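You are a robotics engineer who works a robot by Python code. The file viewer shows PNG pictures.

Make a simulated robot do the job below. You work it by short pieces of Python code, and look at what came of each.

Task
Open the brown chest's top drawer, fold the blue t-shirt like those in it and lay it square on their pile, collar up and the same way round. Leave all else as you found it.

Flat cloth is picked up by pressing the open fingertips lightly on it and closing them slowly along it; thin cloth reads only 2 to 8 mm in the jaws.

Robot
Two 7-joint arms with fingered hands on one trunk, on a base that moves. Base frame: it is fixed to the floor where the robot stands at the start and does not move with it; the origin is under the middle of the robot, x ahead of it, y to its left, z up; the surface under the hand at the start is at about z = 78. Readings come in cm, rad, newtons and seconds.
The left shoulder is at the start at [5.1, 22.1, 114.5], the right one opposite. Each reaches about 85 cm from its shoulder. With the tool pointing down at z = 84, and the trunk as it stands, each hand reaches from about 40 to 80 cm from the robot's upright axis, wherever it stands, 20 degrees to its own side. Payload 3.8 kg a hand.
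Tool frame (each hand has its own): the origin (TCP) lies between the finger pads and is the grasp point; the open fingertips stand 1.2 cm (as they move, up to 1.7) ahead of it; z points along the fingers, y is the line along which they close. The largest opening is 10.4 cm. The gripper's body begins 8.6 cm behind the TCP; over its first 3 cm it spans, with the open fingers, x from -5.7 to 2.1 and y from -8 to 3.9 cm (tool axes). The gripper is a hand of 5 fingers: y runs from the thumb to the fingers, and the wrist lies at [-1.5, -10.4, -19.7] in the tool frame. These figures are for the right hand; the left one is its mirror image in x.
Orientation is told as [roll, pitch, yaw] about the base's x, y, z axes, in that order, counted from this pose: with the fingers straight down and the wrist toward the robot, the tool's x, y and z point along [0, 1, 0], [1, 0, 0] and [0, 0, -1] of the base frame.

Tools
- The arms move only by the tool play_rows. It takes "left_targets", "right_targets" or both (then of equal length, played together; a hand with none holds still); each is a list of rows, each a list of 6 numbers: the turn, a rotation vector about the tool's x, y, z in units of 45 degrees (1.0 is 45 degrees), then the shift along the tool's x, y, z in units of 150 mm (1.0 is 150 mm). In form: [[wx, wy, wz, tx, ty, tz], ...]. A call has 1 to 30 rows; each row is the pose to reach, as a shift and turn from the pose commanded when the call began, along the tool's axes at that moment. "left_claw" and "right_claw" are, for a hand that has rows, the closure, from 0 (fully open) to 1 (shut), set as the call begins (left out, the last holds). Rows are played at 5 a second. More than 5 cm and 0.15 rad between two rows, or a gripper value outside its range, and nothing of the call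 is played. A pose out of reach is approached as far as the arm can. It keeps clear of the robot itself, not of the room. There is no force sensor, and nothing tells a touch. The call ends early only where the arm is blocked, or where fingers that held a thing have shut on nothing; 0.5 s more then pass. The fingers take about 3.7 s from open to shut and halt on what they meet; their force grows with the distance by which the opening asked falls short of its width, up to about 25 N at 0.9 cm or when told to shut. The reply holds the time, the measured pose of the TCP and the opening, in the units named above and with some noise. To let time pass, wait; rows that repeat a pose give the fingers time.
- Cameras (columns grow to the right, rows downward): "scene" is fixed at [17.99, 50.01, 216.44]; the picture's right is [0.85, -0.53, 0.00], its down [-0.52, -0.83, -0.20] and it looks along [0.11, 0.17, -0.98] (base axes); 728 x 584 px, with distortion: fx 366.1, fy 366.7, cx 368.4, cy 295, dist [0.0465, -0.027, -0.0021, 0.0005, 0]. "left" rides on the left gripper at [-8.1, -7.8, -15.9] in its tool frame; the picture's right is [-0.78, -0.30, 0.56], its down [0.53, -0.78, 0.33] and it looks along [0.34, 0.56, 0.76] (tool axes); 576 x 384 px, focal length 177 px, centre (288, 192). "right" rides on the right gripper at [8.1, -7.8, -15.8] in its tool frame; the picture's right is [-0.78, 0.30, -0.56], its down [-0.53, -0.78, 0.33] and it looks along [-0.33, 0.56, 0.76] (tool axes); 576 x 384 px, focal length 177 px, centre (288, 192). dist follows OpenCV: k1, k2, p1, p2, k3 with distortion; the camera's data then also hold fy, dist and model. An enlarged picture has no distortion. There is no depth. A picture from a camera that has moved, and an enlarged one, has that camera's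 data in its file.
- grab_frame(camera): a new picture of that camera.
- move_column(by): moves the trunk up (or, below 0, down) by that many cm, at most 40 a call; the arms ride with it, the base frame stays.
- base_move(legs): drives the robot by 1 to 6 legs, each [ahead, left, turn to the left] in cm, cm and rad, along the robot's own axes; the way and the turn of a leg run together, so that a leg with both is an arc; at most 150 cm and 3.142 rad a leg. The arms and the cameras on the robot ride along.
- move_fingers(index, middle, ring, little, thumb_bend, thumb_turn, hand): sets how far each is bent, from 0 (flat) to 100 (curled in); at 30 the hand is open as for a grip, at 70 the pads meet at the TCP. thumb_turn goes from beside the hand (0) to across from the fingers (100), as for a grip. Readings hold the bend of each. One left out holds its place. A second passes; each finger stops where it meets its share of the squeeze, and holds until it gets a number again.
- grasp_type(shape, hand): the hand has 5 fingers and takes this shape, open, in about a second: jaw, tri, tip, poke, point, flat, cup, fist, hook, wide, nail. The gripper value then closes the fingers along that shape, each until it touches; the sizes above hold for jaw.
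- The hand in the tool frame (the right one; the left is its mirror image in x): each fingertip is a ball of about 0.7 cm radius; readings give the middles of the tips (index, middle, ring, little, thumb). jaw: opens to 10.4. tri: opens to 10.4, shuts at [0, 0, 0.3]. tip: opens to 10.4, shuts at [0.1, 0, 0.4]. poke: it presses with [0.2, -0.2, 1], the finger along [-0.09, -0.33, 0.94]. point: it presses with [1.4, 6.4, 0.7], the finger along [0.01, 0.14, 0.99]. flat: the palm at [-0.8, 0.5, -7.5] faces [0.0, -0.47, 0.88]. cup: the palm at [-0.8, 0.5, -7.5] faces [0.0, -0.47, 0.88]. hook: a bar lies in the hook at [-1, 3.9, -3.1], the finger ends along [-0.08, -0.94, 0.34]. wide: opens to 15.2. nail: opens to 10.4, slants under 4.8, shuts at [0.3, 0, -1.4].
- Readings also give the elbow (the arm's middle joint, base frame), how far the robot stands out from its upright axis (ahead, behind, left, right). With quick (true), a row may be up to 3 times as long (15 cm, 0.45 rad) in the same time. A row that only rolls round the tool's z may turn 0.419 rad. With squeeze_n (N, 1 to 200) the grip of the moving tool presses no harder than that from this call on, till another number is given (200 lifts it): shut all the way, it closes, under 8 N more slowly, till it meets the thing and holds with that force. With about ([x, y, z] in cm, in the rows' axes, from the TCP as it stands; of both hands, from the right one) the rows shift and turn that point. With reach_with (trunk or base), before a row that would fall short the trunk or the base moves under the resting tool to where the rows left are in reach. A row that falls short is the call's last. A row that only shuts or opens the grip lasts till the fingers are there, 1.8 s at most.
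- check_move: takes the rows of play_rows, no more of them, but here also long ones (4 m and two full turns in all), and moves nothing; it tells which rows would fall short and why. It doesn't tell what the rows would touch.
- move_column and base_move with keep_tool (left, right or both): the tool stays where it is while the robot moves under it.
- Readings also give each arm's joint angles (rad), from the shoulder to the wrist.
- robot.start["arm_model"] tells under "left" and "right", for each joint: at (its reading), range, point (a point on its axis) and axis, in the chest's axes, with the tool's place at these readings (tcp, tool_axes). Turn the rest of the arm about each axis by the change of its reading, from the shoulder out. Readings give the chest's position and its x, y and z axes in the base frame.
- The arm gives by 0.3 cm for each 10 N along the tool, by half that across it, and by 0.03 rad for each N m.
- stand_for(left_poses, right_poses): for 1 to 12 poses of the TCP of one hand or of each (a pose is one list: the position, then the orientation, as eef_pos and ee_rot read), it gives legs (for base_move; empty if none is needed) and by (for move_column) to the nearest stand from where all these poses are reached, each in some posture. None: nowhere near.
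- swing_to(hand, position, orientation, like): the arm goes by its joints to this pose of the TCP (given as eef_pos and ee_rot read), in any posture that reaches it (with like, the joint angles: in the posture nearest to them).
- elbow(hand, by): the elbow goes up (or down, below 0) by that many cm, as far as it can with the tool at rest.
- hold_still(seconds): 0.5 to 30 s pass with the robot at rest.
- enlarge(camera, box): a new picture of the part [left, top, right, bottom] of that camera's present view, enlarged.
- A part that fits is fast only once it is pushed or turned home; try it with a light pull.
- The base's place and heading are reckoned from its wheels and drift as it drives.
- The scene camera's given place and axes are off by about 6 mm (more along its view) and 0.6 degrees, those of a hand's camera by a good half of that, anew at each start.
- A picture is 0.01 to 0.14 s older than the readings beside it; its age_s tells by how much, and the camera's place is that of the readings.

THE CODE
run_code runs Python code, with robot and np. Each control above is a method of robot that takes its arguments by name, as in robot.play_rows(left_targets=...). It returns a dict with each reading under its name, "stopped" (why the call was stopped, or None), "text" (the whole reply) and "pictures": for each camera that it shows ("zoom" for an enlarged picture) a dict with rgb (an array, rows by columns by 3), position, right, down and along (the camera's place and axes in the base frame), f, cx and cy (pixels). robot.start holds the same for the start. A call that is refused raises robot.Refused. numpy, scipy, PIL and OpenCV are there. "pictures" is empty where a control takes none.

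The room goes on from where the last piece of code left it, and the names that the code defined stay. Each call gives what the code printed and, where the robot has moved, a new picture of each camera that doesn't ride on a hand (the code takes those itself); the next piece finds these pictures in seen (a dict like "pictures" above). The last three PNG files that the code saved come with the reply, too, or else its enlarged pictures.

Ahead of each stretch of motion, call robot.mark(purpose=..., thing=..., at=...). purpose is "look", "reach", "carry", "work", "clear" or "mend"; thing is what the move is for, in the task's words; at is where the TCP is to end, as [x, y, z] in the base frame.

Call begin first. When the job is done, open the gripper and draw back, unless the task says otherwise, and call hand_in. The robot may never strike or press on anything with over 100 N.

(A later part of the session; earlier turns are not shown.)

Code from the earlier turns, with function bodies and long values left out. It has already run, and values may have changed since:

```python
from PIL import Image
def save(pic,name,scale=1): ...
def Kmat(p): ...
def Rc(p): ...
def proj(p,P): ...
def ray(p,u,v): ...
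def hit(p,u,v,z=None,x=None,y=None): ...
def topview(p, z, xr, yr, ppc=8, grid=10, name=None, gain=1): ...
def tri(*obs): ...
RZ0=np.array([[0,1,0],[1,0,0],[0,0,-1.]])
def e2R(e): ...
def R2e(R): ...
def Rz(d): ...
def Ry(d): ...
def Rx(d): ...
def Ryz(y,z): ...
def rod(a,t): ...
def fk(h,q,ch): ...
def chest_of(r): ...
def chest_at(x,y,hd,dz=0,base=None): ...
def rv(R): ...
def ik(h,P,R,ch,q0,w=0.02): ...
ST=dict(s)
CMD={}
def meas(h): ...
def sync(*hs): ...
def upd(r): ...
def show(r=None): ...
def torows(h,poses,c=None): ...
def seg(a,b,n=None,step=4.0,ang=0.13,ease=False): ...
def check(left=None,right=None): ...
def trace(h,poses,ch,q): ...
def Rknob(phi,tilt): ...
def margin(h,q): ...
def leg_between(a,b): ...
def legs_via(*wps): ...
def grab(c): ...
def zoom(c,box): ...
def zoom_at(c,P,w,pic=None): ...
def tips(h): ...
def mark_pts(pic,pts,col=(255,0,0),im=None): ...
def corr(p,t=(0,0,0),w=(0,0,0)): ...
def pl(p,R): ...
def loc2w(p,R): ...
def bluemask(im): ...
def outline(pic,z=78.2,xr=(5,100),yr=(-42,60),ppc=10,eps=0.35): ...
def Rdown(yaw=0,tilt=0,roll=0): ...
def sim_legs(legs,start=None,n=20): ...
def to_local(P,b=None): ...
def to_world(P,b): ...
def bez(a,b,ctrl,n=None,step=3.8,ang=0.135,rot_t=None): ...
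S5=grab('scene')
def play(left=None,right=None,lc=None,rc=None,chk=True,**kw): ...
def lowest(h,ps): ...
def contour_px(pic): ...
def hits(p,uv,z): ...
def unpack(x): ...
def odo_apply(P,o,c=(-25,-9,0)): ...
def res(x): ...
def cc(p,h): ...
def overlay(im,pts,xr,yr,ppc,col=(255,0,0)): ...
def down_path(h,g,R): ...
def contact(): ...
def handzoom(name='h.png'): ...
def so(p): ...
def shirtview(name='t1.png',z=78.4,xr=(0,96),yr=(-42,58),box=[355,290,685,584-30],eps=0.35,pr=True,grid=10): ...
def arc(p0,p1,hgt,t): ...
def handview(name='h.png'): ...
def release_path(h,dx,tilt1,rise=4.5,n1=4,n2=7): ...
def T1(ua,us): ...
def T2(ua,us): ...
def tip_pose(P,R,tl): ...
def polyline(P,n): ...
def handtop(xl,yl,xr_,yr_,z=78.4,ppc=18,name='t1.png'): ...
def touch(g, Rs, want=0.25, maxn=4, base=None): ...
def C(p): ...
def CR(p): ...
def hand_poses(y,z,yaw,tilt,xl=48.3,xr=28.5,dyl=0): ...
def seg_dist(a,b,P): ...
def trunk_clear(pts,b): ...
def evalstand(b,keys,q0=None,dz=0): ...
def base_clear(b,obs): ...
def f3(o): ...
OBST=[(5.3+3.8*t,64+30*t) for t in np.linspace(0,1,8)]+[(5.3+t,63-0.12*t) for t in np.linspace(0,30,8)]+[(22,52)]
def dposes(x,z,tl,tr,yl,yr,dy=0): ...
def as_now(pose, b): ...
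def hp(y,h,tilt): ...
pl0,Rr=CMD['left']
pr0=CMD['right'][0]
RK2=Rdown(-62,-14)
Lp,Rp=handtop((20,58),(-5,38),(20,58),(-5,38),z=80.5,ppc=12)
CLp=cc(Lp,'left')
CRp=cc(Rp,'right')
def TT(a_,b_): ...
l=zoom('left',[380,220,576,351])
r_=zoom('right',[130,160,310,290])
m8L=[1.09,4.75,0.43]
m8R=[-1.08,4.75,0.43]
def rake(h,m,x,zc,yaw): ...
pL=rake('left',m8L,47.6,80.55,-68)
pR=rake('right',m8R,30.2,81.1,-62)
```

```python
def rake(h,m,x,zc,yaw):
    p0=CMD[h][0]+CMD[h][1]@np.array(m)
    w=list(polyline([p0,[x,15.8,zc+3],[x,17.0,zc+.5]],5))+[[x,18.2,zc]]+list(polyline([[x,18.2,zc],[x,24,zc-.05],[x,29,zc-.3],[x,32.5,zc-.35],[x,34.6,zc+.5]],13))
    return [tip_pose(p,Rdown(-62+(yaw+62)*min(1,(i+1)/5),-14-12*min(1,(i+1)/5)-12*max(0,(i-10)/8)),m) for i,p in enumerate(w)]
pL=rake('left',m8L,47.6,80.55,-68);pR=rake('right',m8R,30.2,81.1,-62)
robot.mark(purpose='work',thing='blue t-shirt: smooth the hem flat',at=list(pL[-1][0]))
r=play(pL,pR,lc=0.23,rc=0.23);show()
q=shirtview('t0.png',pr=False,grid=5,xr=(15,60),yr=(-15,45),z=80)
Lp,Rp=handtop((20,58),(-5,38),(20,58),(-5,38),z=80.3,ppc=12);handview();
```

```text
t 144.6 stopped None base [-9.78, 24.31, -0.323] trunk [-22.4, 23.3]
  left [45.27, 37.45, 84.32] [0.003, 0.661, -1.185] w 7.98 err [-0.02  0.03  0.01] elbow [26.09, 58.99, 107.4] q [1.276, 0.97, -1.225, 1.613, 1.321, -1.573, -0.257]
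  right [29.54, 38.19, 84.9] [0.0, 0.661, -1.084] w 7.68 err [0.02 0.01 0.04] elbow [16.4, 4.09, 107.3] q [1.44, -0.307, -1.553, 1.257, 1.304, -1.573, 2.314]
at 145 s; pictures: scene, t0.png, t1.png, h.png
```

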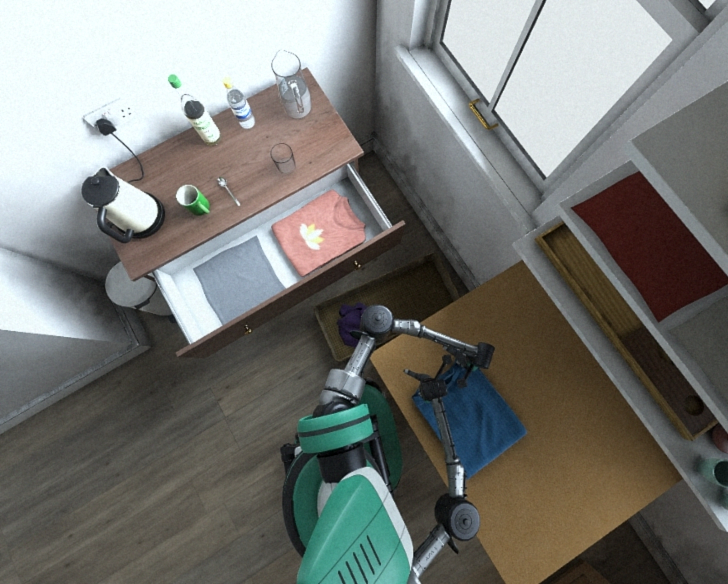

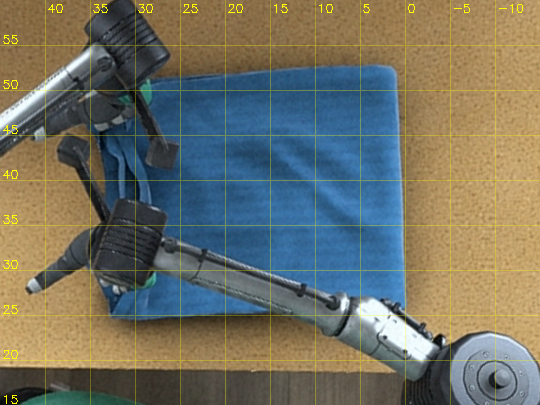

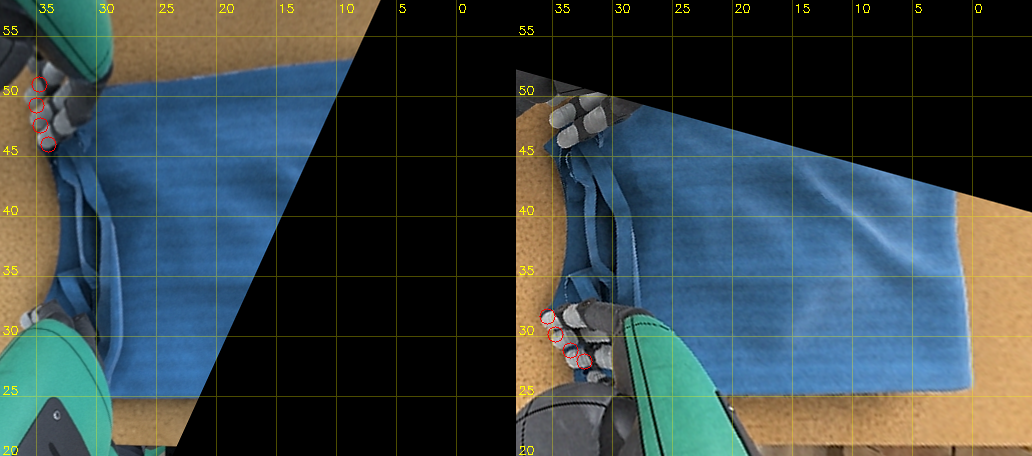

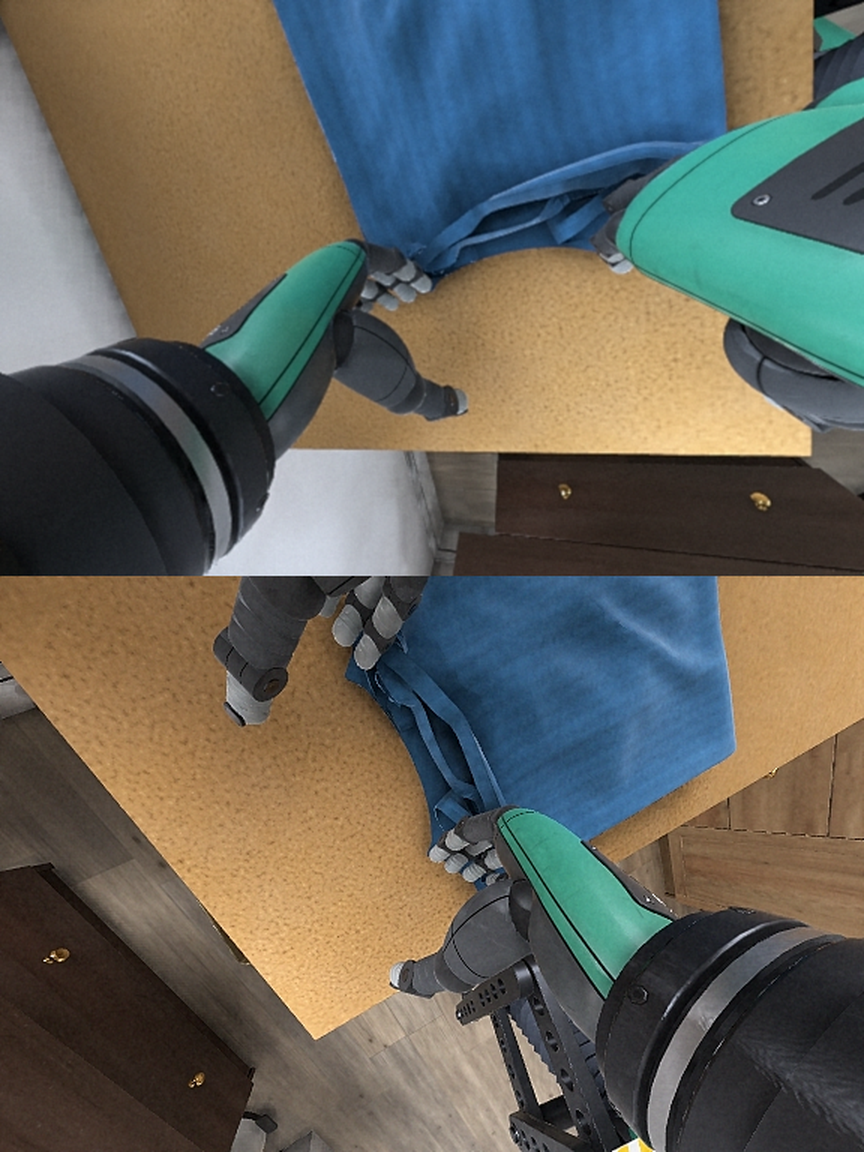

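```python
l=zoom('left',[260,70,470,210]);r_=zoom('right',[200,30,380,220-70+50])
Image.fromarray(np.concatenate([l['rgb'],r_['rgb']],0).astype('uint8')).resize((864,1152),Image.LANCZOS).save('h.png')
CLp=cc(Lp,'left');CRp=cc(Rp,'right')
print(TT((490,205),(462,715)),TT((556,243),(434,803)))
```

```text
(array([39.83, 29.44, 82.2 ]), array([0.45, 0.45])) (array([35.15, 33.29, 79.16]), array([0.03, 0.03]))
at 145 s; pictures: h.png
```

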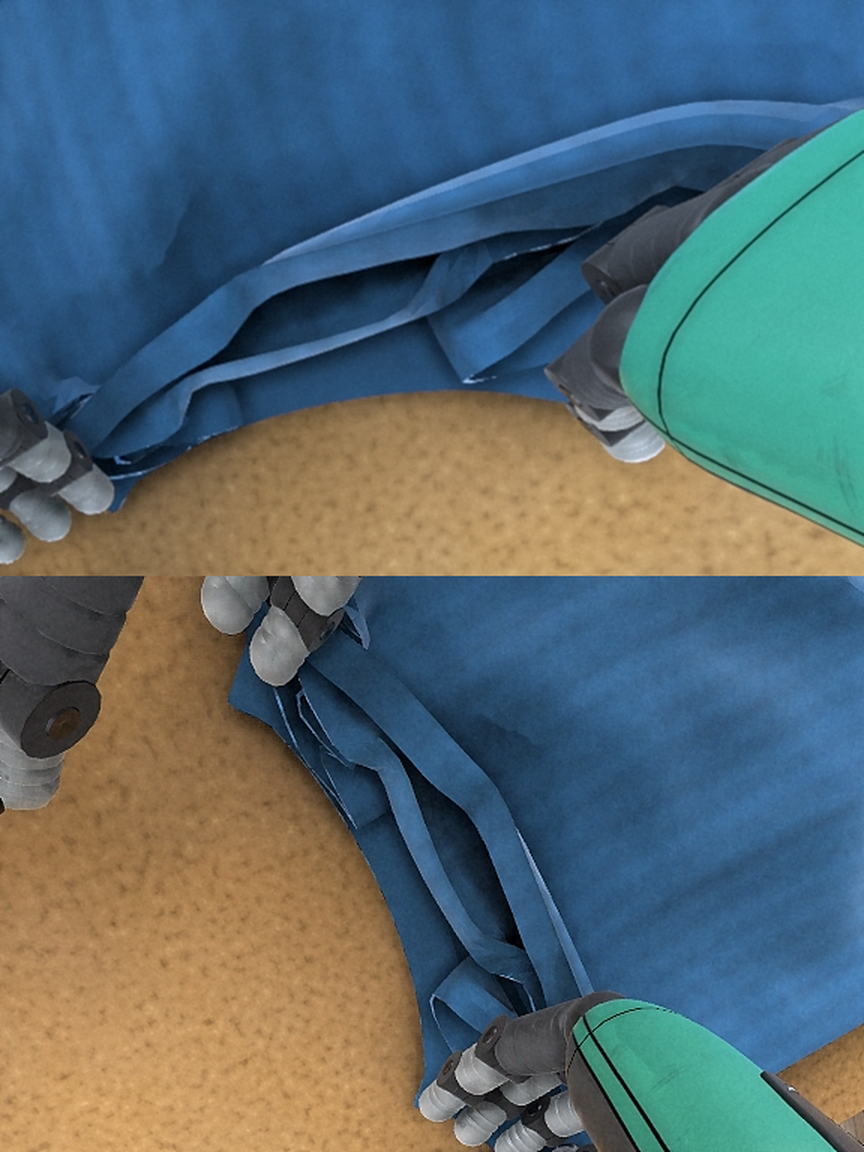

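```python
RP=Rdown(-66,-4.5)
hovR=(np.array([30.2,2.0,86.]),RP);hovL=(np.array([47.4,2.3,85.4]),RP)
pR=bez(CMD['right'],hovR,[[29.5,35,91],[30,12,90]],n=13)
mt=tips('left')[1]
w=list(polyline([mt,[46.5,34.5,84],[42,30,86],[37,25.5,85],[35.6,24.6,82.5],[35.4,25.2,80.9]],10))+[[35.4,26.2,80.3]]+list(polyline([[35.4,26.2,80.3],[35.4,29,80.05],[35.4,33,79.9],[35.4,35.3,80.6]],7))
pL=[tip_pose(p,Rdown(-68-10*min(1,(i+1)/8),-38+18*min(1,(i+1)/8)),m8L) for i,p in enumerate(w)]
robot.mark(purpose='work',thing='blue t-shirt: smooth the hem flat',at=list(pL[-1][0]))
r=play(pL,pR,rc=0.55)
pL=bez(CMD['left'],hovL,[CMD['left'][0]+[2,1,9],[47,14,90]],n=12)
robot.mark(purpose='reach',thing='folded blue t-shirt, fold edge',at=[47.4,2.3,79.3])
r=play(pL,None,lc=0.55);show()
q=shirtview('t0.png',pr=False,grid=5,xr=(15,60),yr=(-15,45),z=80)
Lp,Rp=handtop((20,58),(-10,25),(20,58),(-10,25),z=79.5,ppc=15);handview();
```

```text
t 151.7 stopped None base [-9.78, 24.31, -0.323] trunk [-22.4, 23.3]
  left [47.35, 2.3, 85.4] [-0.005, 0.08, -1.152] w 4.65 err [-0.05  0.    0.  ] elbow [29.81, 40.1, 104.7] q [1.328, 0.295, -1.222, 1.213, 1.14, -1.08, 0.017]
  right [30.18, 2.07, 86.0] [0.001, 0.08, -1.15] w 4.62 err [-0.02  0.07  0.  ] elbow [9.58, -18.5, 114.31] q [1.733, 0.517, -1.826, 1.991, 1.068, -1.726, 2.323]
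at 152 s; pictures: scene, t0.png, t1.png, h.png
```

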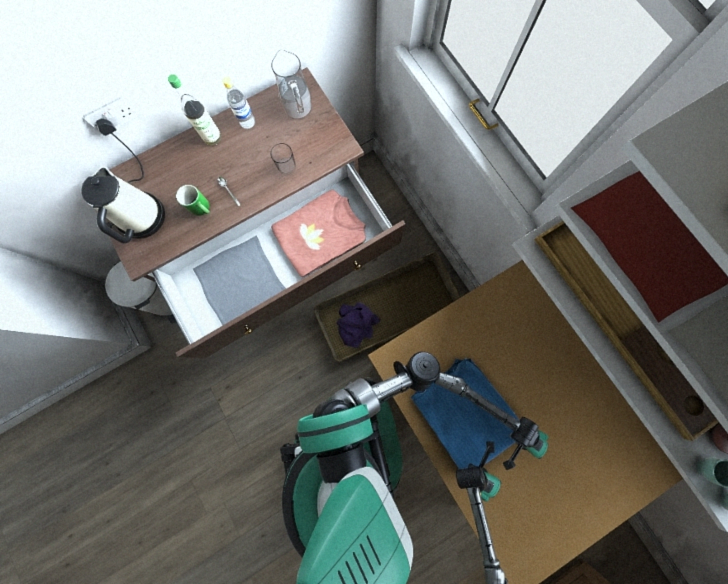

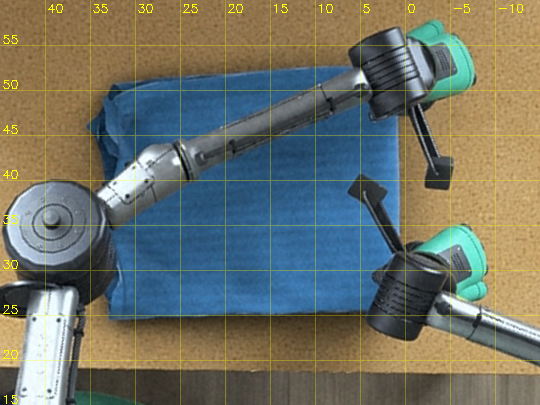

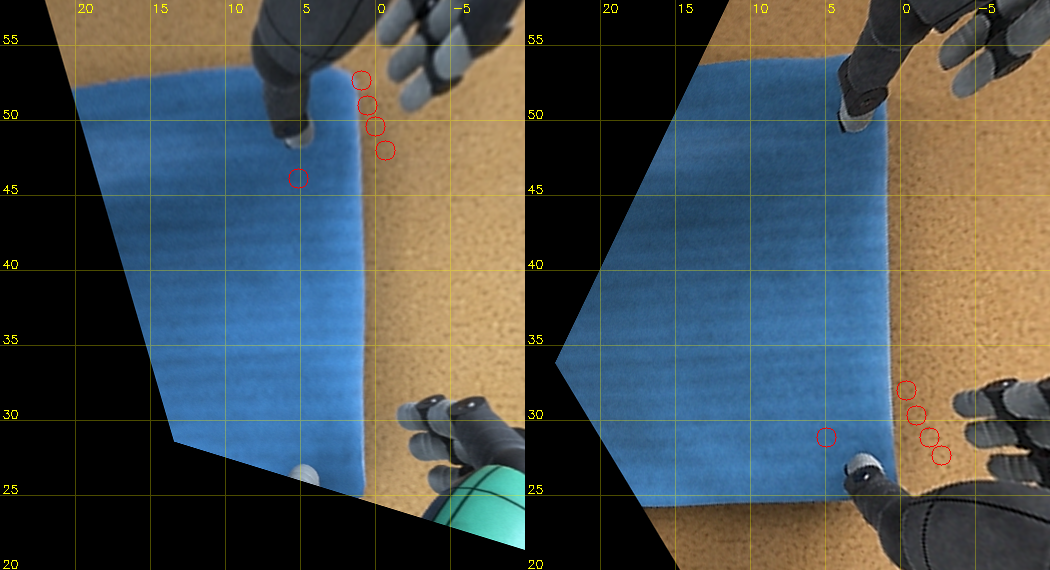

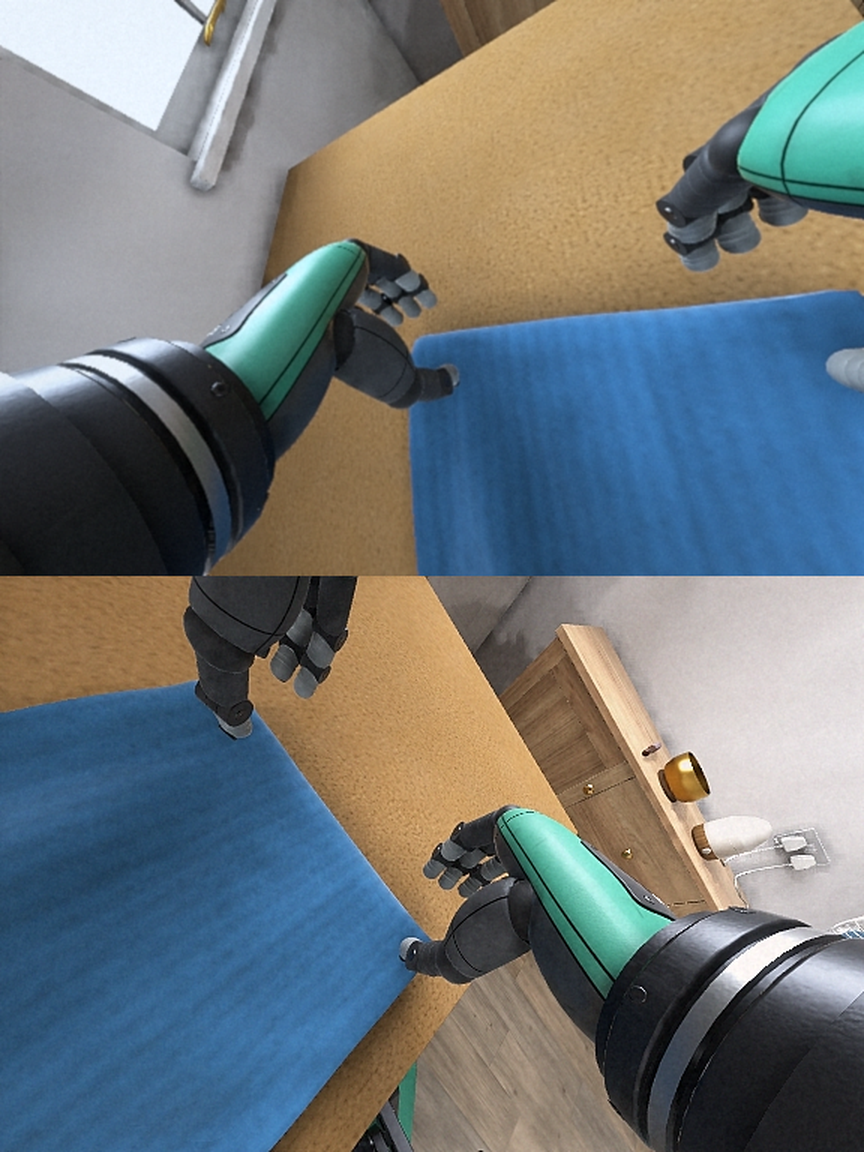

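```python
gl=np.array([47.2,2.1,79.1]);gr=np.array([30.2,1.8,79.7])
robot.mark(purpose='reach',thing='folded blue t-shirt, fold edge',at=list(gl))
r=play(down_path('left',gl,RP),down_path('right',gr,RP));contact()
touch(dict(left=gl,right=gr),dict(left=RP,right=RP),base=dict(left=-0.02,right=-0.02))
handzoom('h0.png')
```

```text
left cmd z 79.10 err [-0.05 -0.08  0.27] rot [ 0.001 -0.003  0.   ] w 4.68 tips z [78.7  78.75 79.31]
  right cmd z 79.70 err [0.01 0.01 0.18] rot [ 0.005  0.003 -0.002] w 4.71 tips z [79.25 79.24 79.82]
at 153 s; pictures: scene, h0.png
```

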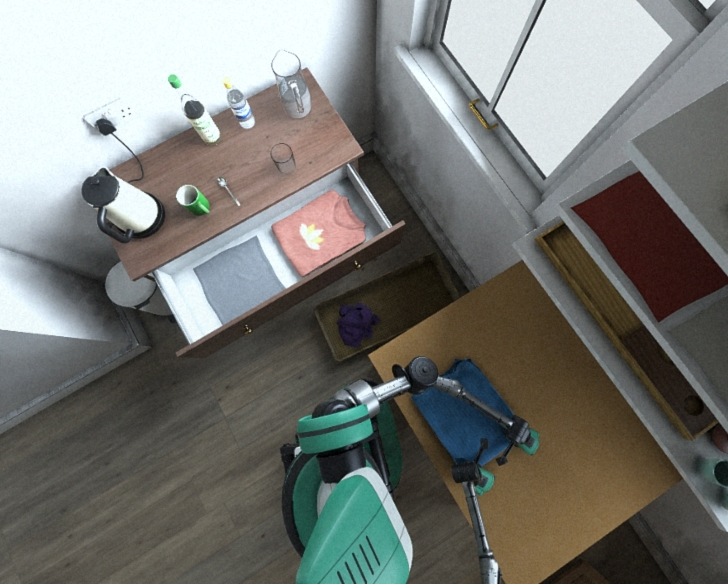

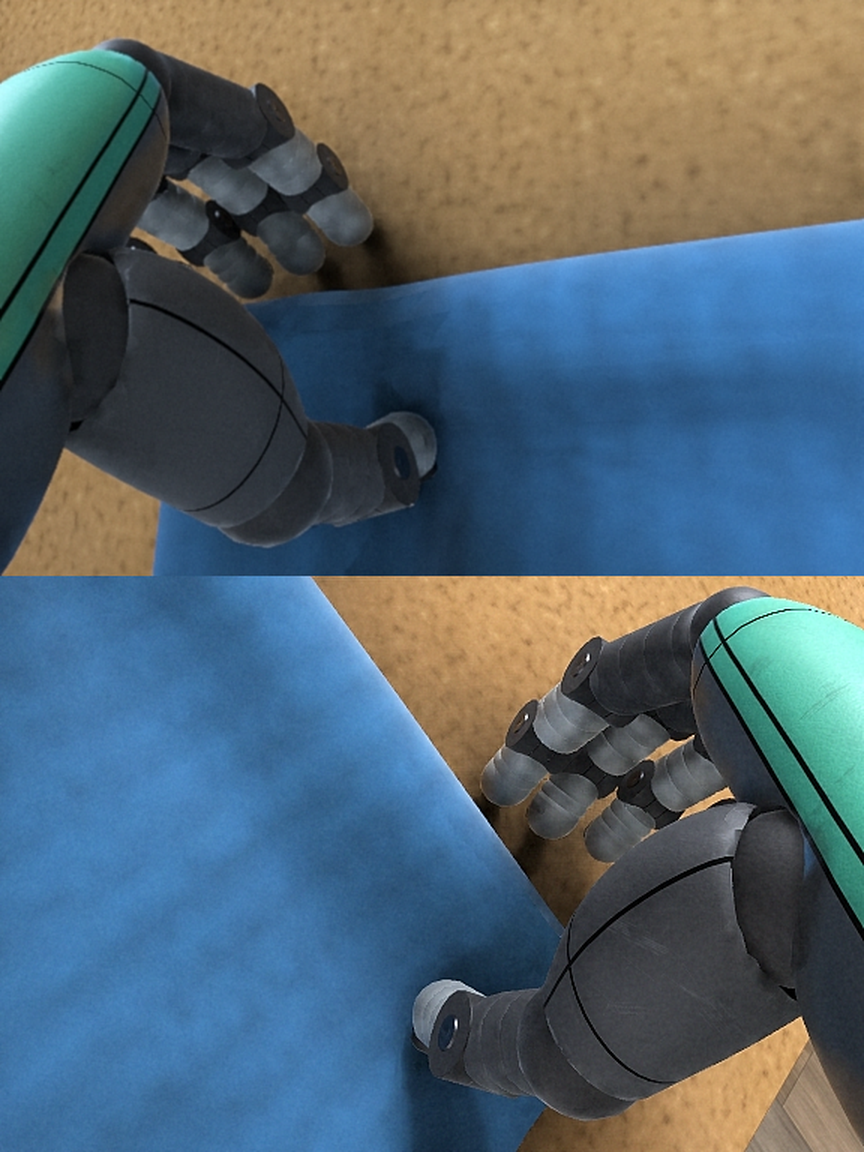

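```python
d=RP[:,1]*[1,1,0]
pL=[(gl-d*min(1.8,0.23*i)-[0,0,min(.15,.02*i)],RP) for i in range(1,11)];pR=[(gr-d*min(1.8,0.23*i)-[0,0,min(.2,.03*i)],RP) for i in range(1,11)]
r=play(pL,pR,lc=1,rc=1);contact();print(ST['left_fingertips'],ST['right_fingertips'])
handzoom('h0.png')
l0=CMD['left'][0].copy();r0=CMD['right'][0].copy();print(l0,r0)
robot.mark(purpose='carry',thing='folded blue t-shirt',at=[17,117,71.5])
dp=[[0,0,1.2],[0,0.3,3],[0,0.8,5.3],[0,1.4,7.5]]
r=play([(l0+p,RP) for p in dp],[(r0+p,RP) for p in dp]);contact()
handview();q=shirtview('t0.png',pr=False,grid=5,xr=(15,60),yr=(-15,45),z=80)
```

```text
left cmd z 78.95 err [-0.13 -0.16  0.55] rot [-0.002 -0.002  0.002] w 0.0 tips z [79.01 79.   79.32]
  right cmd z 79.50 err [-0.01  0.05  0.46] rot [0.001 0.003 0.   ] w 0.09 tips z [79.44 79.57 79.81]
[[-0.58, 0.33, 0.47], [1.03, 0.4, 0.47], [2.77, 0.09, 0.05], [4.25, 0.17, -1.23], [0.07, -1.68, 0.31]] [[0.61, 0.63, 0.47], [-0.99, 0.36, 0.36], [-2.79, 0.02, 0.07], [-4.37, 0.24, -1.25], [-0.03, -1.35, 0.26]]
[46.47013094  3.73931274 78.95      ] [29.47013094  3.43931274 79.5       ]
  left cmd z 86.45 err [-0.05  0.05  0.  ] rot [-0.002 -0.003  0.   ] w 0.0 tips z [85.89 85.91 86.19]
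  right cmd z 87.00 err [0.06 0.   0.08] rot [ 0.    -0.    -0.002] w 0.0 tips z [86.57 86.54 86.93]
at 158 s; pictures: scene, h0.png, h.png, t0.png
```

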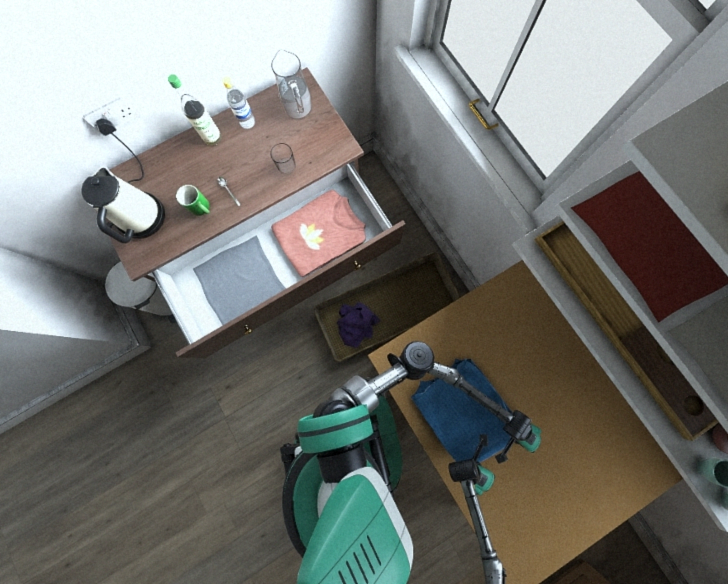

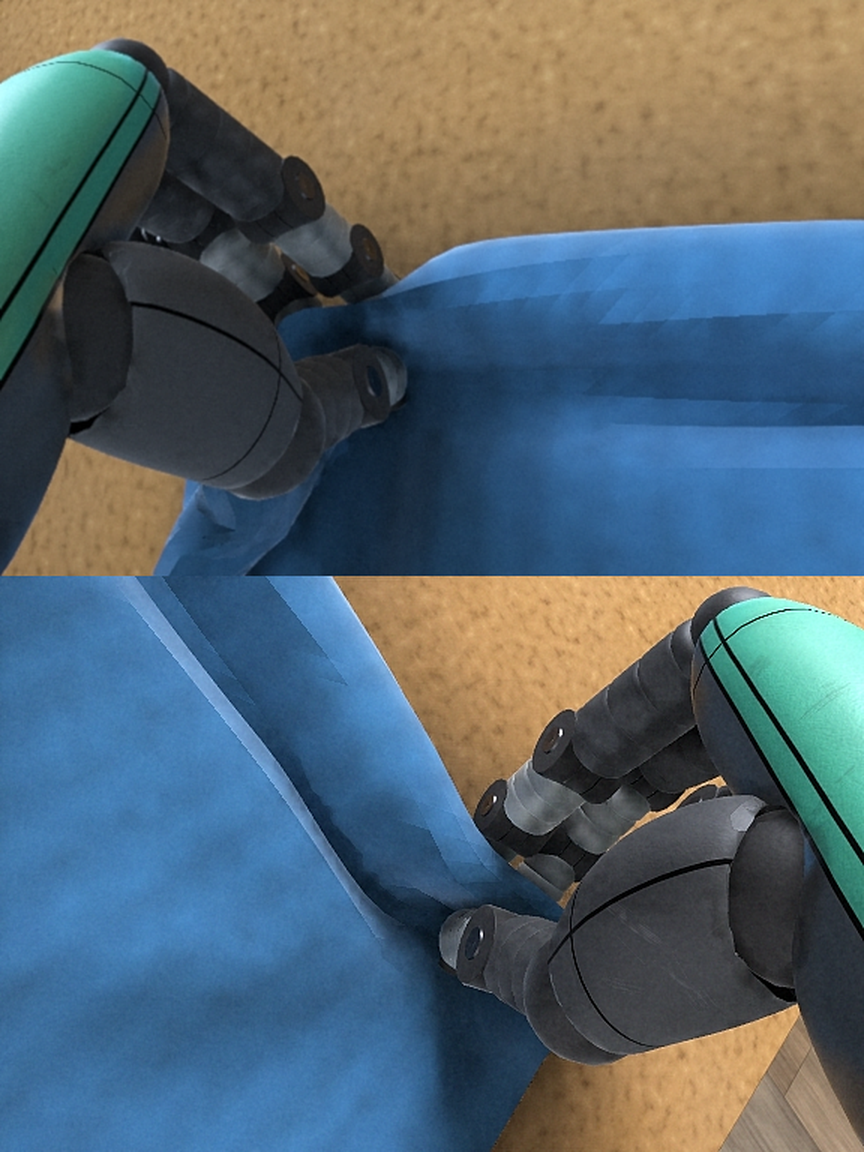

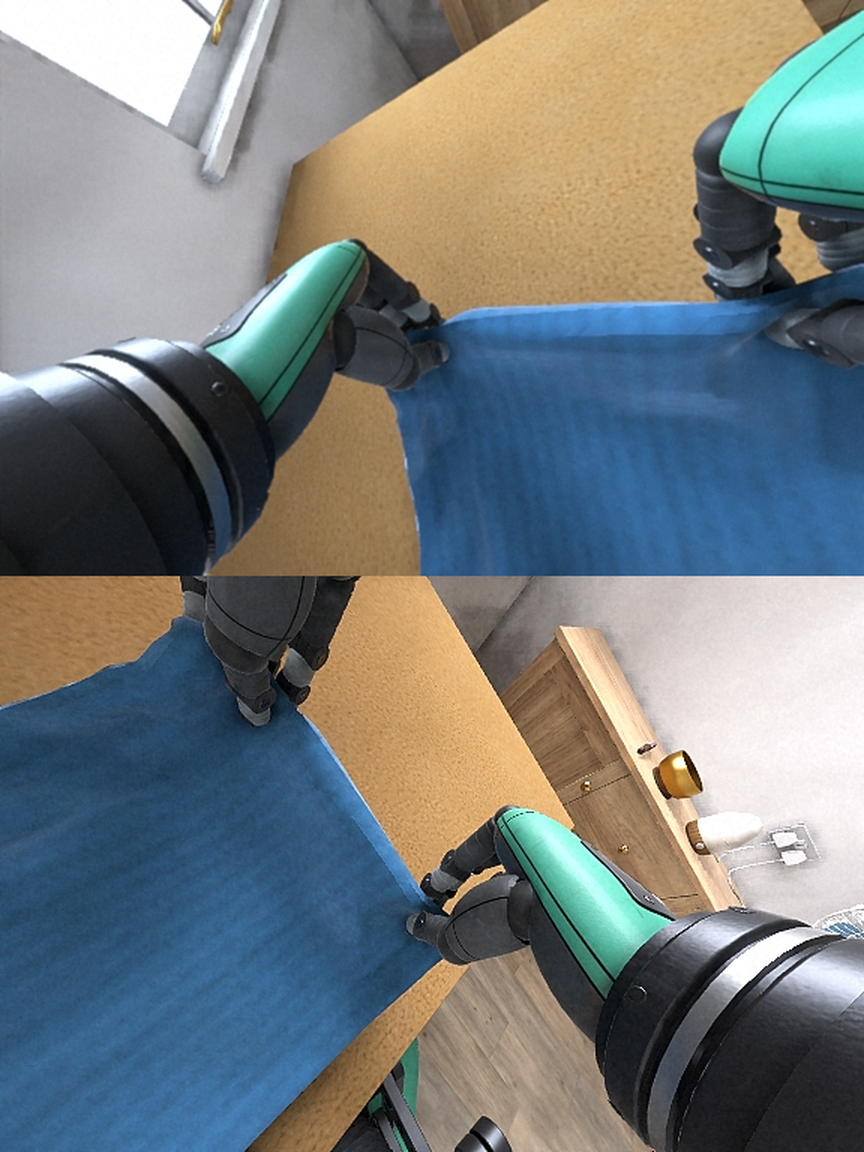

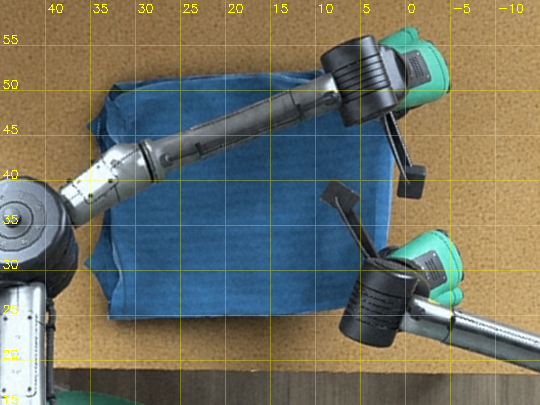

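```python
def bp(mid,phi,tl,tr,ol=24,or_=24,sp=17.0,roll=0):
    e=Rz(phi)@np.array([0,1.,0]);m=np.array(mid,float)
    return (m+e*sp/2+[0,0,-.27+roll/2],Rdown(phi+ol,tl)),(m-e*sp/2+[0,0,.27-roll/2],Rdown(phi+or_,tr))
def bpath(keys,n):
    # keys: rows of x,y,z,phi,tl,tr,ol,or
    from scipy.interpolate import PchipInterpolator
    K=np.array(keys,float);D=np.diff(K,axis=0)
    S=np.r_[0,np.cumsum(np.maximum(np.linalg.norm(D[:,:3],axis=1),0.45*np.abs(D[:,3:]).max(1)))]
    V=PchipInterpolator(S,K)(np.linspace(0,S[-1],n+1)[1:])
    P=[bp(v[:3],*v[3:]) for v in V];return [p[0] for p in P],[p[1] for p in P]
k0=[37.97,5.0,86.72,-90,-4.5,-4.5,24,24]
cands={'a':[k0,[38,9,100,-90,8,8,24,24],[39,11,113,-88,22,22,24,24],[43,12,120,-60,38,38,24,24]],
       'b':[k0,[38,7,100,-90,5,5,24,24],[40,8,113,-85,20,20,24,24],[45,10,120,-55,38,38,24,24]],
       'c':[k0,[38,7,100,-90,5,5,24,24],[39,7,112,-88,12,12,24,24],[43,8,119,-70,25,25,24,24],[47,12,120,-45,42,42,24,24]]}
for nm,ks in cands.items():
    a_,b_=bpath(ks,20);print(nm,check(a_,b_).split('fingertips')[0][:330])
    for h,pp_ in(('left',a_),('right',b_)):
        o_=trace(h,pp_,chest_of(ST),ST[h+'_joint angles']);print('   ',h,max(x[1] for x in o_).round(2),o_[-1][0].round(2),o_[-1][3][3].round(0))
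```

```text
a every row is in reach
left 
    left 0.0 [ 1.46  0.87 -0.83  2.02  0.77 -1.13  0.75] [ 28.  57. 111.]
    right 0.0 [ 2.67  0.29 -1.88  2.03  1.16 -1.66  1.92] [  3.  -9. 137.]
b every row is in reach
left 
    left 0.0 [ 1.5   0.78 -0.89  1.96  0.66 -1.2   0.82] [ 30.  54. 112.]
    right 0.0 [ 2.56  0.42 -1.85  2.05  1.   -1.58  1.8 ] [  3. -14. 135.]
c every row is in reach
left 
    left 0.0 [ 1.51  0.84 -0.94  2.03  0.48 -1.29  0.98] [ 29.  55. 112.]
    right 0.0 [ 2.49  0.48 -1.86  2.06  0.82 -1.41  1.75] [  4. -15. 133.]
at 158 s; pictures: scene
```

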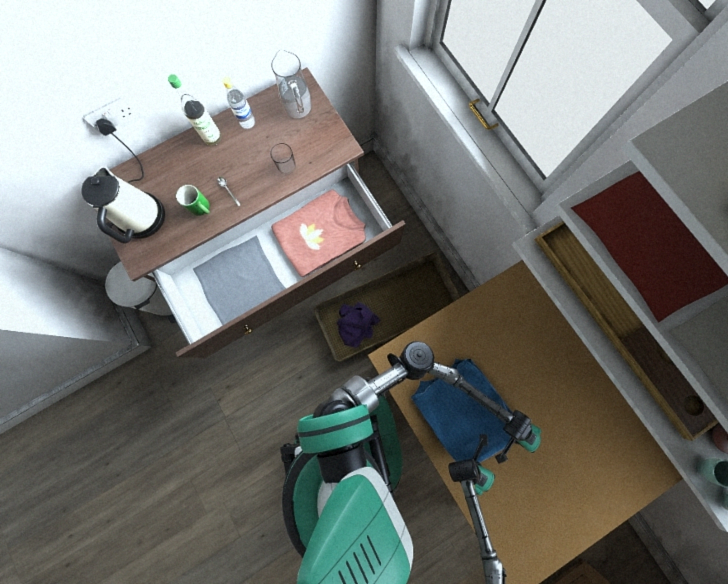

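```python
ks=[k0,[38,9.5,100,-90,8,8,24,24],[39,11.5,112.5,-88,20,20,24,24],[42,12,119,-72,32,32,24,24],[45.5,13,120.5,-48,42,42,24,24]]
a_,b_=bpath(ks,24)
robot.mark(purpose='carry',thing='folded blue t-shirt',at=[17,117,71.5])
r=play(a_,b_);show();handview()
hz=zoom_at('scene',[44,12,105],160);save(hz,'h2.png')
t1=topview(so(S5),10,(-50,10),(-45,30),ppc=8,grid=5);t2=topview(so(S5),28,(-50,10),(-45,30),ppc=8,grid=5)
Image.fromarray(np.clip(np.concatenate([t1,t2],1)*1.5,0,255).astype('uint8')).save('t1.png')
```

```text
t 163.5 stopped None base [-9.78, 24.31, -0.323] trunk [-22.4, 23.3]
  left [51.77, 18.71, 120.23] [-0.004, -0.731, -0.417] w 0.0 err [-0.05  0.02  0.  ] elbow [28.21, 56.8, 111.6] q [1.475, 0.883, -0.88, 2.075, 0.543, -1.255, 0.942]
  right [39.25, 7.25, 120.72] [-0.004, -0.735, -0.417] w 0.0 err [ 0.07 -0.06 -0.05] elbow [2.4, -12.72, 135.9] q [2.616, 0.4, -1.923, 2.077, 0.934, -1.445, 1.843]
at 165 s; pictures: scene, h.png, h2.png, t1.png
```

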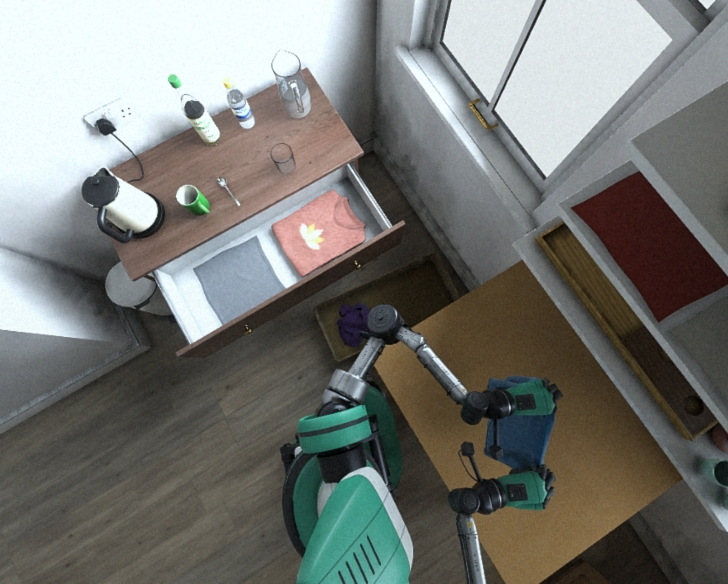

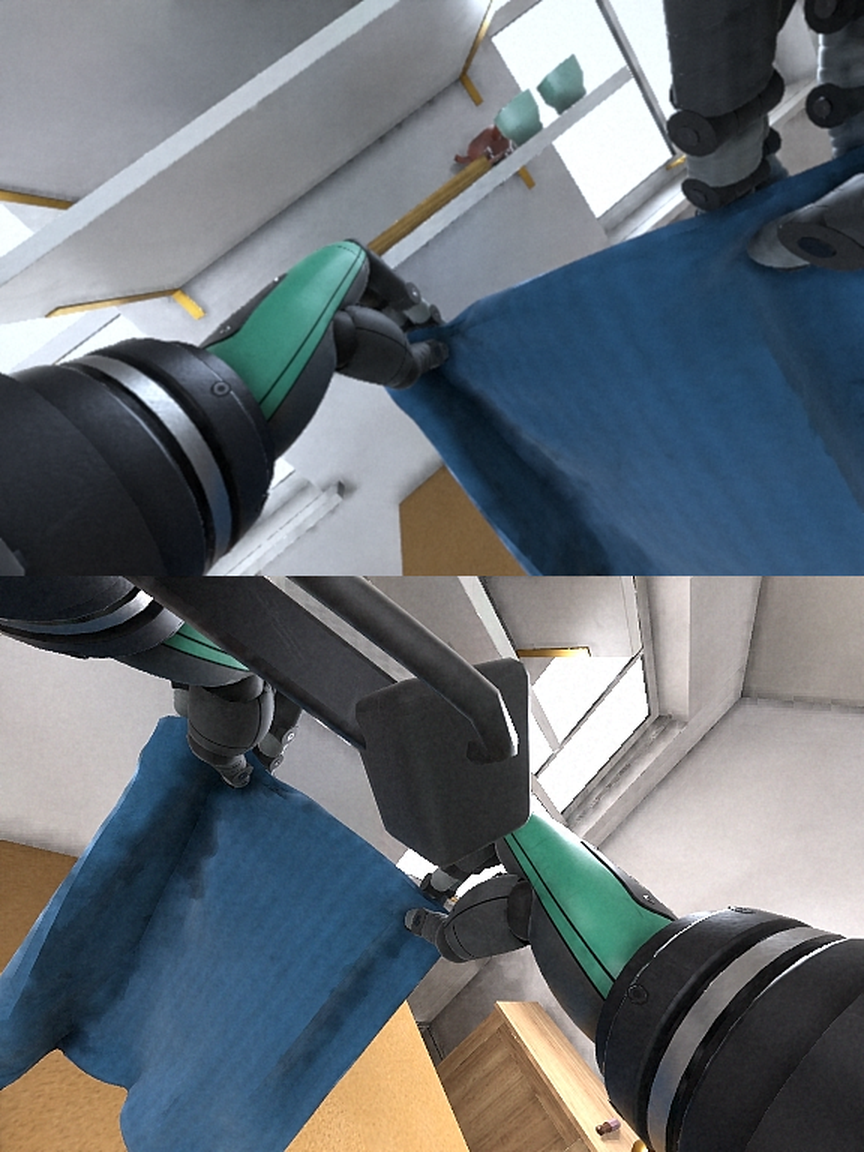

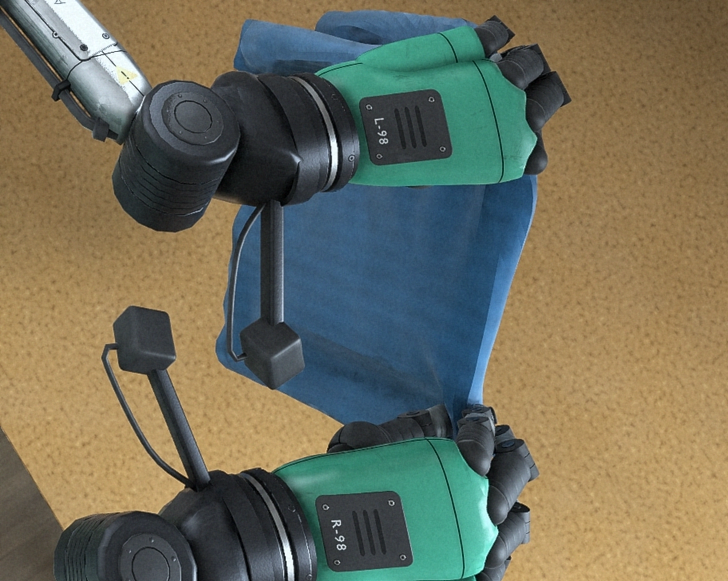

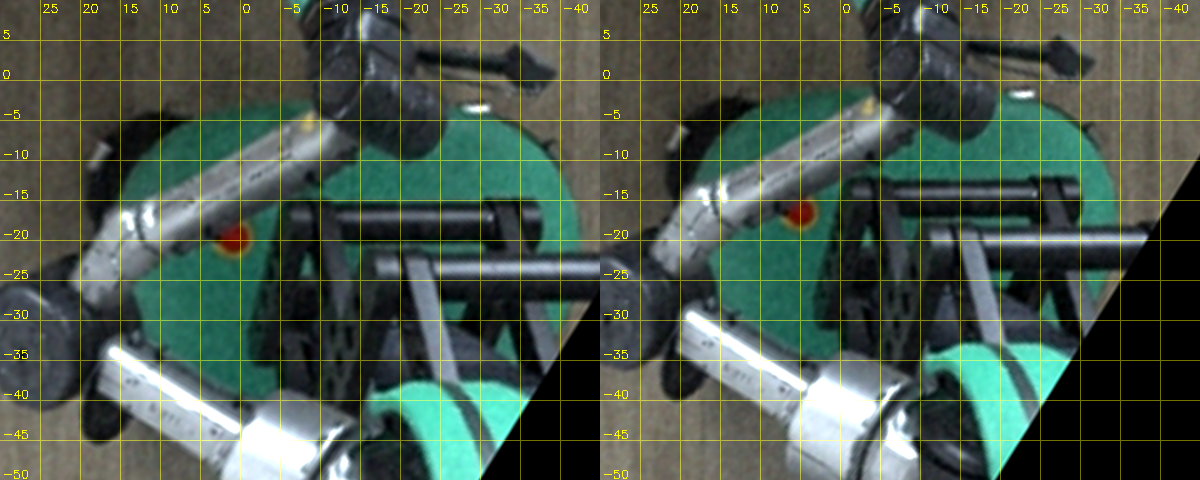

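```python
BASEPOLY=np.array([[23.5,0],[23.3,14],[21,22],[17,27.5],[11,29],[0,26],[-15,19],[-30,10],[-34,0]]);BASEPOLY=np.r_[BASEPOLY,BASEPOLY[::-1]*[1,-1]]
def hand_spheres(h,w=0):
    o_=w/2
    S=[[x,0.5+o_,z,0.8] for x,z in((.6,.4),(-1.1,.4),(-2.7,0),(-4.3,-1.2))]+[[x,3.2+.6*o_,-4,1.0] for x in(1.2,-.8,-2.8,-4.8)]+[[x,2.6,-8.5,1.5] for x in(.9,-1.7,-4.3)]
    S+=[[x,-1.2,-11,2.2] for x in(0.2,-3.6)]+[[0,-1.2-o_,.3,.8],[0,-3-.7*o_,-2.5,1],[0,-5-.3*o_,-6.5,1.6],[0,-4.5,-10,2],[-1.5,-4.5,-13.8,3.8],[-1.5,-7.5,-16.8,4.0],[-1.5,-10.4,-19.7,5.2],[8.6,-8.6,-17,2.7],[5,-7,-15.8,1.2]]
    S=np.array(S,float)
    if h=='left': S[:,0]*=-1
    return S
BOX=dict(panel=[[-38,89.6,60],[59,91.6,83.5]],top=[[-39.5,122.8,83.2],[61,168,85.7]],rail=[[-39,124.3,80],[60,168,84]],back=[[-39,127.3,0],[60,168,84]],rwall=[[55.2,91,60],[57.5,128,79.5]],floor=[[-38,91,0],[57,128,64.3]])
def box_d(P,b):
    lo,hi=np.array(b,float);d=np.maximum(np.maximum(lo-P,P-hi),0);out=np.linalg.norm(d,axis=1)
    return np.where(out>0,out,-np.minimum(P-lo,hi-P).min(1))
def spheres(h,p,R,pts=None,w=0):
    S=hand_spheres(h,w);P=S[:,:3]@R.T+p;rr=S[:,3]
    if pts is not None:
        F=np.array([pts[5]+(pts[3]-pts[5])*t for t in np.linspace(.15,1,8)]);P=np.r_[P,F];rr=np.r_[rr,[3.3]*6,5,6.5]
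    return P,rr
def clear(h,p,R,pts=None,w=0,boxes=None):
    P,rr=spheres(h,p,R,pts,w);return {k:float((box_d(P,b)-rr).min()) for k,b in (boxes or BOX).items()}
def hh(pl_,pr_,w=0):
    A,ra=spheres('left',*pl_,w=w);B,rb=spheres('right',*pr_,w=w);return (np.linalg.norm(A[:,None]-B[None],axis=2)-ra[:,None]-rb[None]).min()
def bp2(v,sp=17.3):
    x,y,z,phi,tl,tr,ol,or_,rl,rr=v;e=Rz(phi)@np.array([0,1.,0]);m=np.array([x,y,z])
    return (m+e*sp/2+[0,0,-.27],Rz(phi+ol)@Rx(rl)@Ry(-tl)@RZ0),(m-e*sp/2+[0,0,.27],Rz(phi+or_)@Rx(rr)@Ry(-tr)@RZ0)
def report(keys,b,dz=0,w=0,q=None,boxes=None,ch=None):
    ch=ch or chest_at(b[0],b[1],b[2],dz);q=dict(q or {h:np.array(ST[h+'_joint angles']) for h in('left','right')})
    for v in keys:
        P=bp2(v);s_='%s hh %.1f'%(np.round(v[:3],1),hh(*P,w=w))
        for h,pp_ in zip(('left','right'),P):
            q[h],e,a=ik(h,*pp_,ch,q[h]);c=clear(h,*pp_,fk(h,q[h],ch)[2],w,boxes);k_=min(c,key=c.get);mg=margin(h,q[h])
            s_+=' | %s err %.1f j%d %.2f %s %.1f'%(h[0],e+20*a,mg.argmin()+1,mg.min(),k_,c[k_])
        print(s_)
    return q
print('hand-hand now',hh(CMD['left'],CMD['right']).round(1))
DK=[[36,106,120.5,0,48,45,20,20,0,0],[49,108.5,118,0,52,48,20,20,0,0],[50.5,108.8,101.5,0,55,45,18,20,0,0],[44,108.6,97.5,0,50,36,16,18,0,0],[36,107.8,89.5,0,46,26,14,12,0,0],[29,107.6,82.5,0,44,18,14,6,0,0],[23,107.8,76.5,0,42,12,14,3,0,0],[17,109.3,71.8,0,42,10,14,3,0,0]]
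for b in[(-22,66,22),(-22.5,68,25),(-21.5,68,18)]:
    print(b,'base clear',base_clear(b,OBST));report(DK,b)
```

```text
hand-hand now 1.3
(-22, 66, 22) base clear 0.9
[ 36.  106.  120.5] hh 0.5 | l err 0.0 j4 0.88 top 19.9 | r err 0.0 j2 0.49 panel 35.8
[ 49.  108.5 118. ] hh 0.6 | l err 0.0 j2 0.82 top 24.1 | r err 0.0 j2 0.34 panel 33.8
[ 50.5 108.8 101.5] hh 0.8 | l err 0.0 j2 0.59 top 14.6 | r err 0.0 j2 0.27 panel 18.3
[ 44.  108.6  97.5] hh 0.6 | l err 0.0 j2 0.86 top 11.1 | r err 0.0 j2 0.31 panel 14.8
[ 36.  107.8  89.5] hh 1.2 | l err 0.0 j2 1.01 top 4.5 | r err 0.0 j2 0.26 panel 7.4
[ 29.  107.6  82.5] hh 2.9 | l err 0.0 j4 0.96 top 1.6 | r err 0.0 j2 0.17 panel 2.3
[ 23.  107.8  76.5] hh 4.1 | l err 0.0 j4 0.94 top 1.6 | r err 0.0 j2 0.08 panel 1.9
[ 17.  109.3  71.8] hh 4.7 | l err 0.0 j4 0.99 rail 1.6 | r err 0.0 j2 0.02 panel 3.1
(-22.5, 68, 25) base clear 0.4
[ 36.  106.  120.5] hh 0.5 | l err 0.0 j4 0.91 top 19.7 | r err 0.0 j3 0.54 panel 35.8
[ 49.  108.5 118. ] hh 0.6 | l err 0.0 j2 0.70 top 24.7 | r err 0.0 j3 0.45 panel 33.8
[ 50.5 108.8 101.5] hh 0.8 | l err 0.0 j2 0.44 top 14.6 | r err 0.0 j3 0.36 panel 18.3
[ 44.  108.6  97.5] hh 0.6 | l err 0.0 j2 0.71 top 11.1 | r err 0.0 j3 0.39 panel 14.8
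[ 36.  107.8  89.5] hh 1.2 | l err 0.0 j2 0.89 top 4.5 | r err 0.0 j2 0.41 panel 7.4
[ 29.  107.6  82.5] hh 2.9 | l err 0.0 j2 0.94 top 1.6 | r err 0.0 j2 0.31 panel 2.3
[ 23.  107.8  76.5] hh 4.1 | l err 0.0 j4 0.95 top 1.6 | r err 0.0 j2 0.22 panel 1.9
[ 17.  109.3  71.8] hh 4.7 | l err 0.0 j2 0.98 rail 1.6 | r err 0.0 j2 0.09 panel 3.1
(-21.5, 68, 18) base clear 0.6
[ 36.  106.  120.5] hh 0.5 | l err 0.0 j4 0.75 top 19.2 | r err 0.0 j2 0.47 panel 35.8
[ 49.  108.5 118. ] hh 0.6 | l err 0.0 j2 0.97 top 21.1 | r err 0.0 j2 0.31 panel 33.8
[ 50.5 108.8 101.5] hh 0.8 | l err 0.0 j2 0.77 top 14.6 | r err 0.0 j2 0.24 panel 18.3
[ 44.  108.6  97.5] hh 0.6 | l err 0.0 j2 1.02 top 10.7 | r err 0.0 j2 0.28 panel 14.8
[ 36.  107.8  89.5] hh 1.2 | l err 0.0 j4 0.95 top 4.5 | r err 0.0 j2 0.23 panel 7.4
[ 29.  107.6  82.5] hh 2.9 | l err 0.0 j4 0.84 top 1.6 | r err 0.0 j2 0.14 panel 2.3
[ 23.  107.8  76.5] hh 4.1 | l err 0.0 j4 0.83 top 1.6 | r err 0.0 j2 0.06 panel 1.9
[ 17.  109.3  71.8] hh 4.7 | l err 0.0 j4 0.88 rail 1.6 | r err 0.0 j2 0.02 panel 3.1
at 165 s; pictures: none, as the robot has not moved
```

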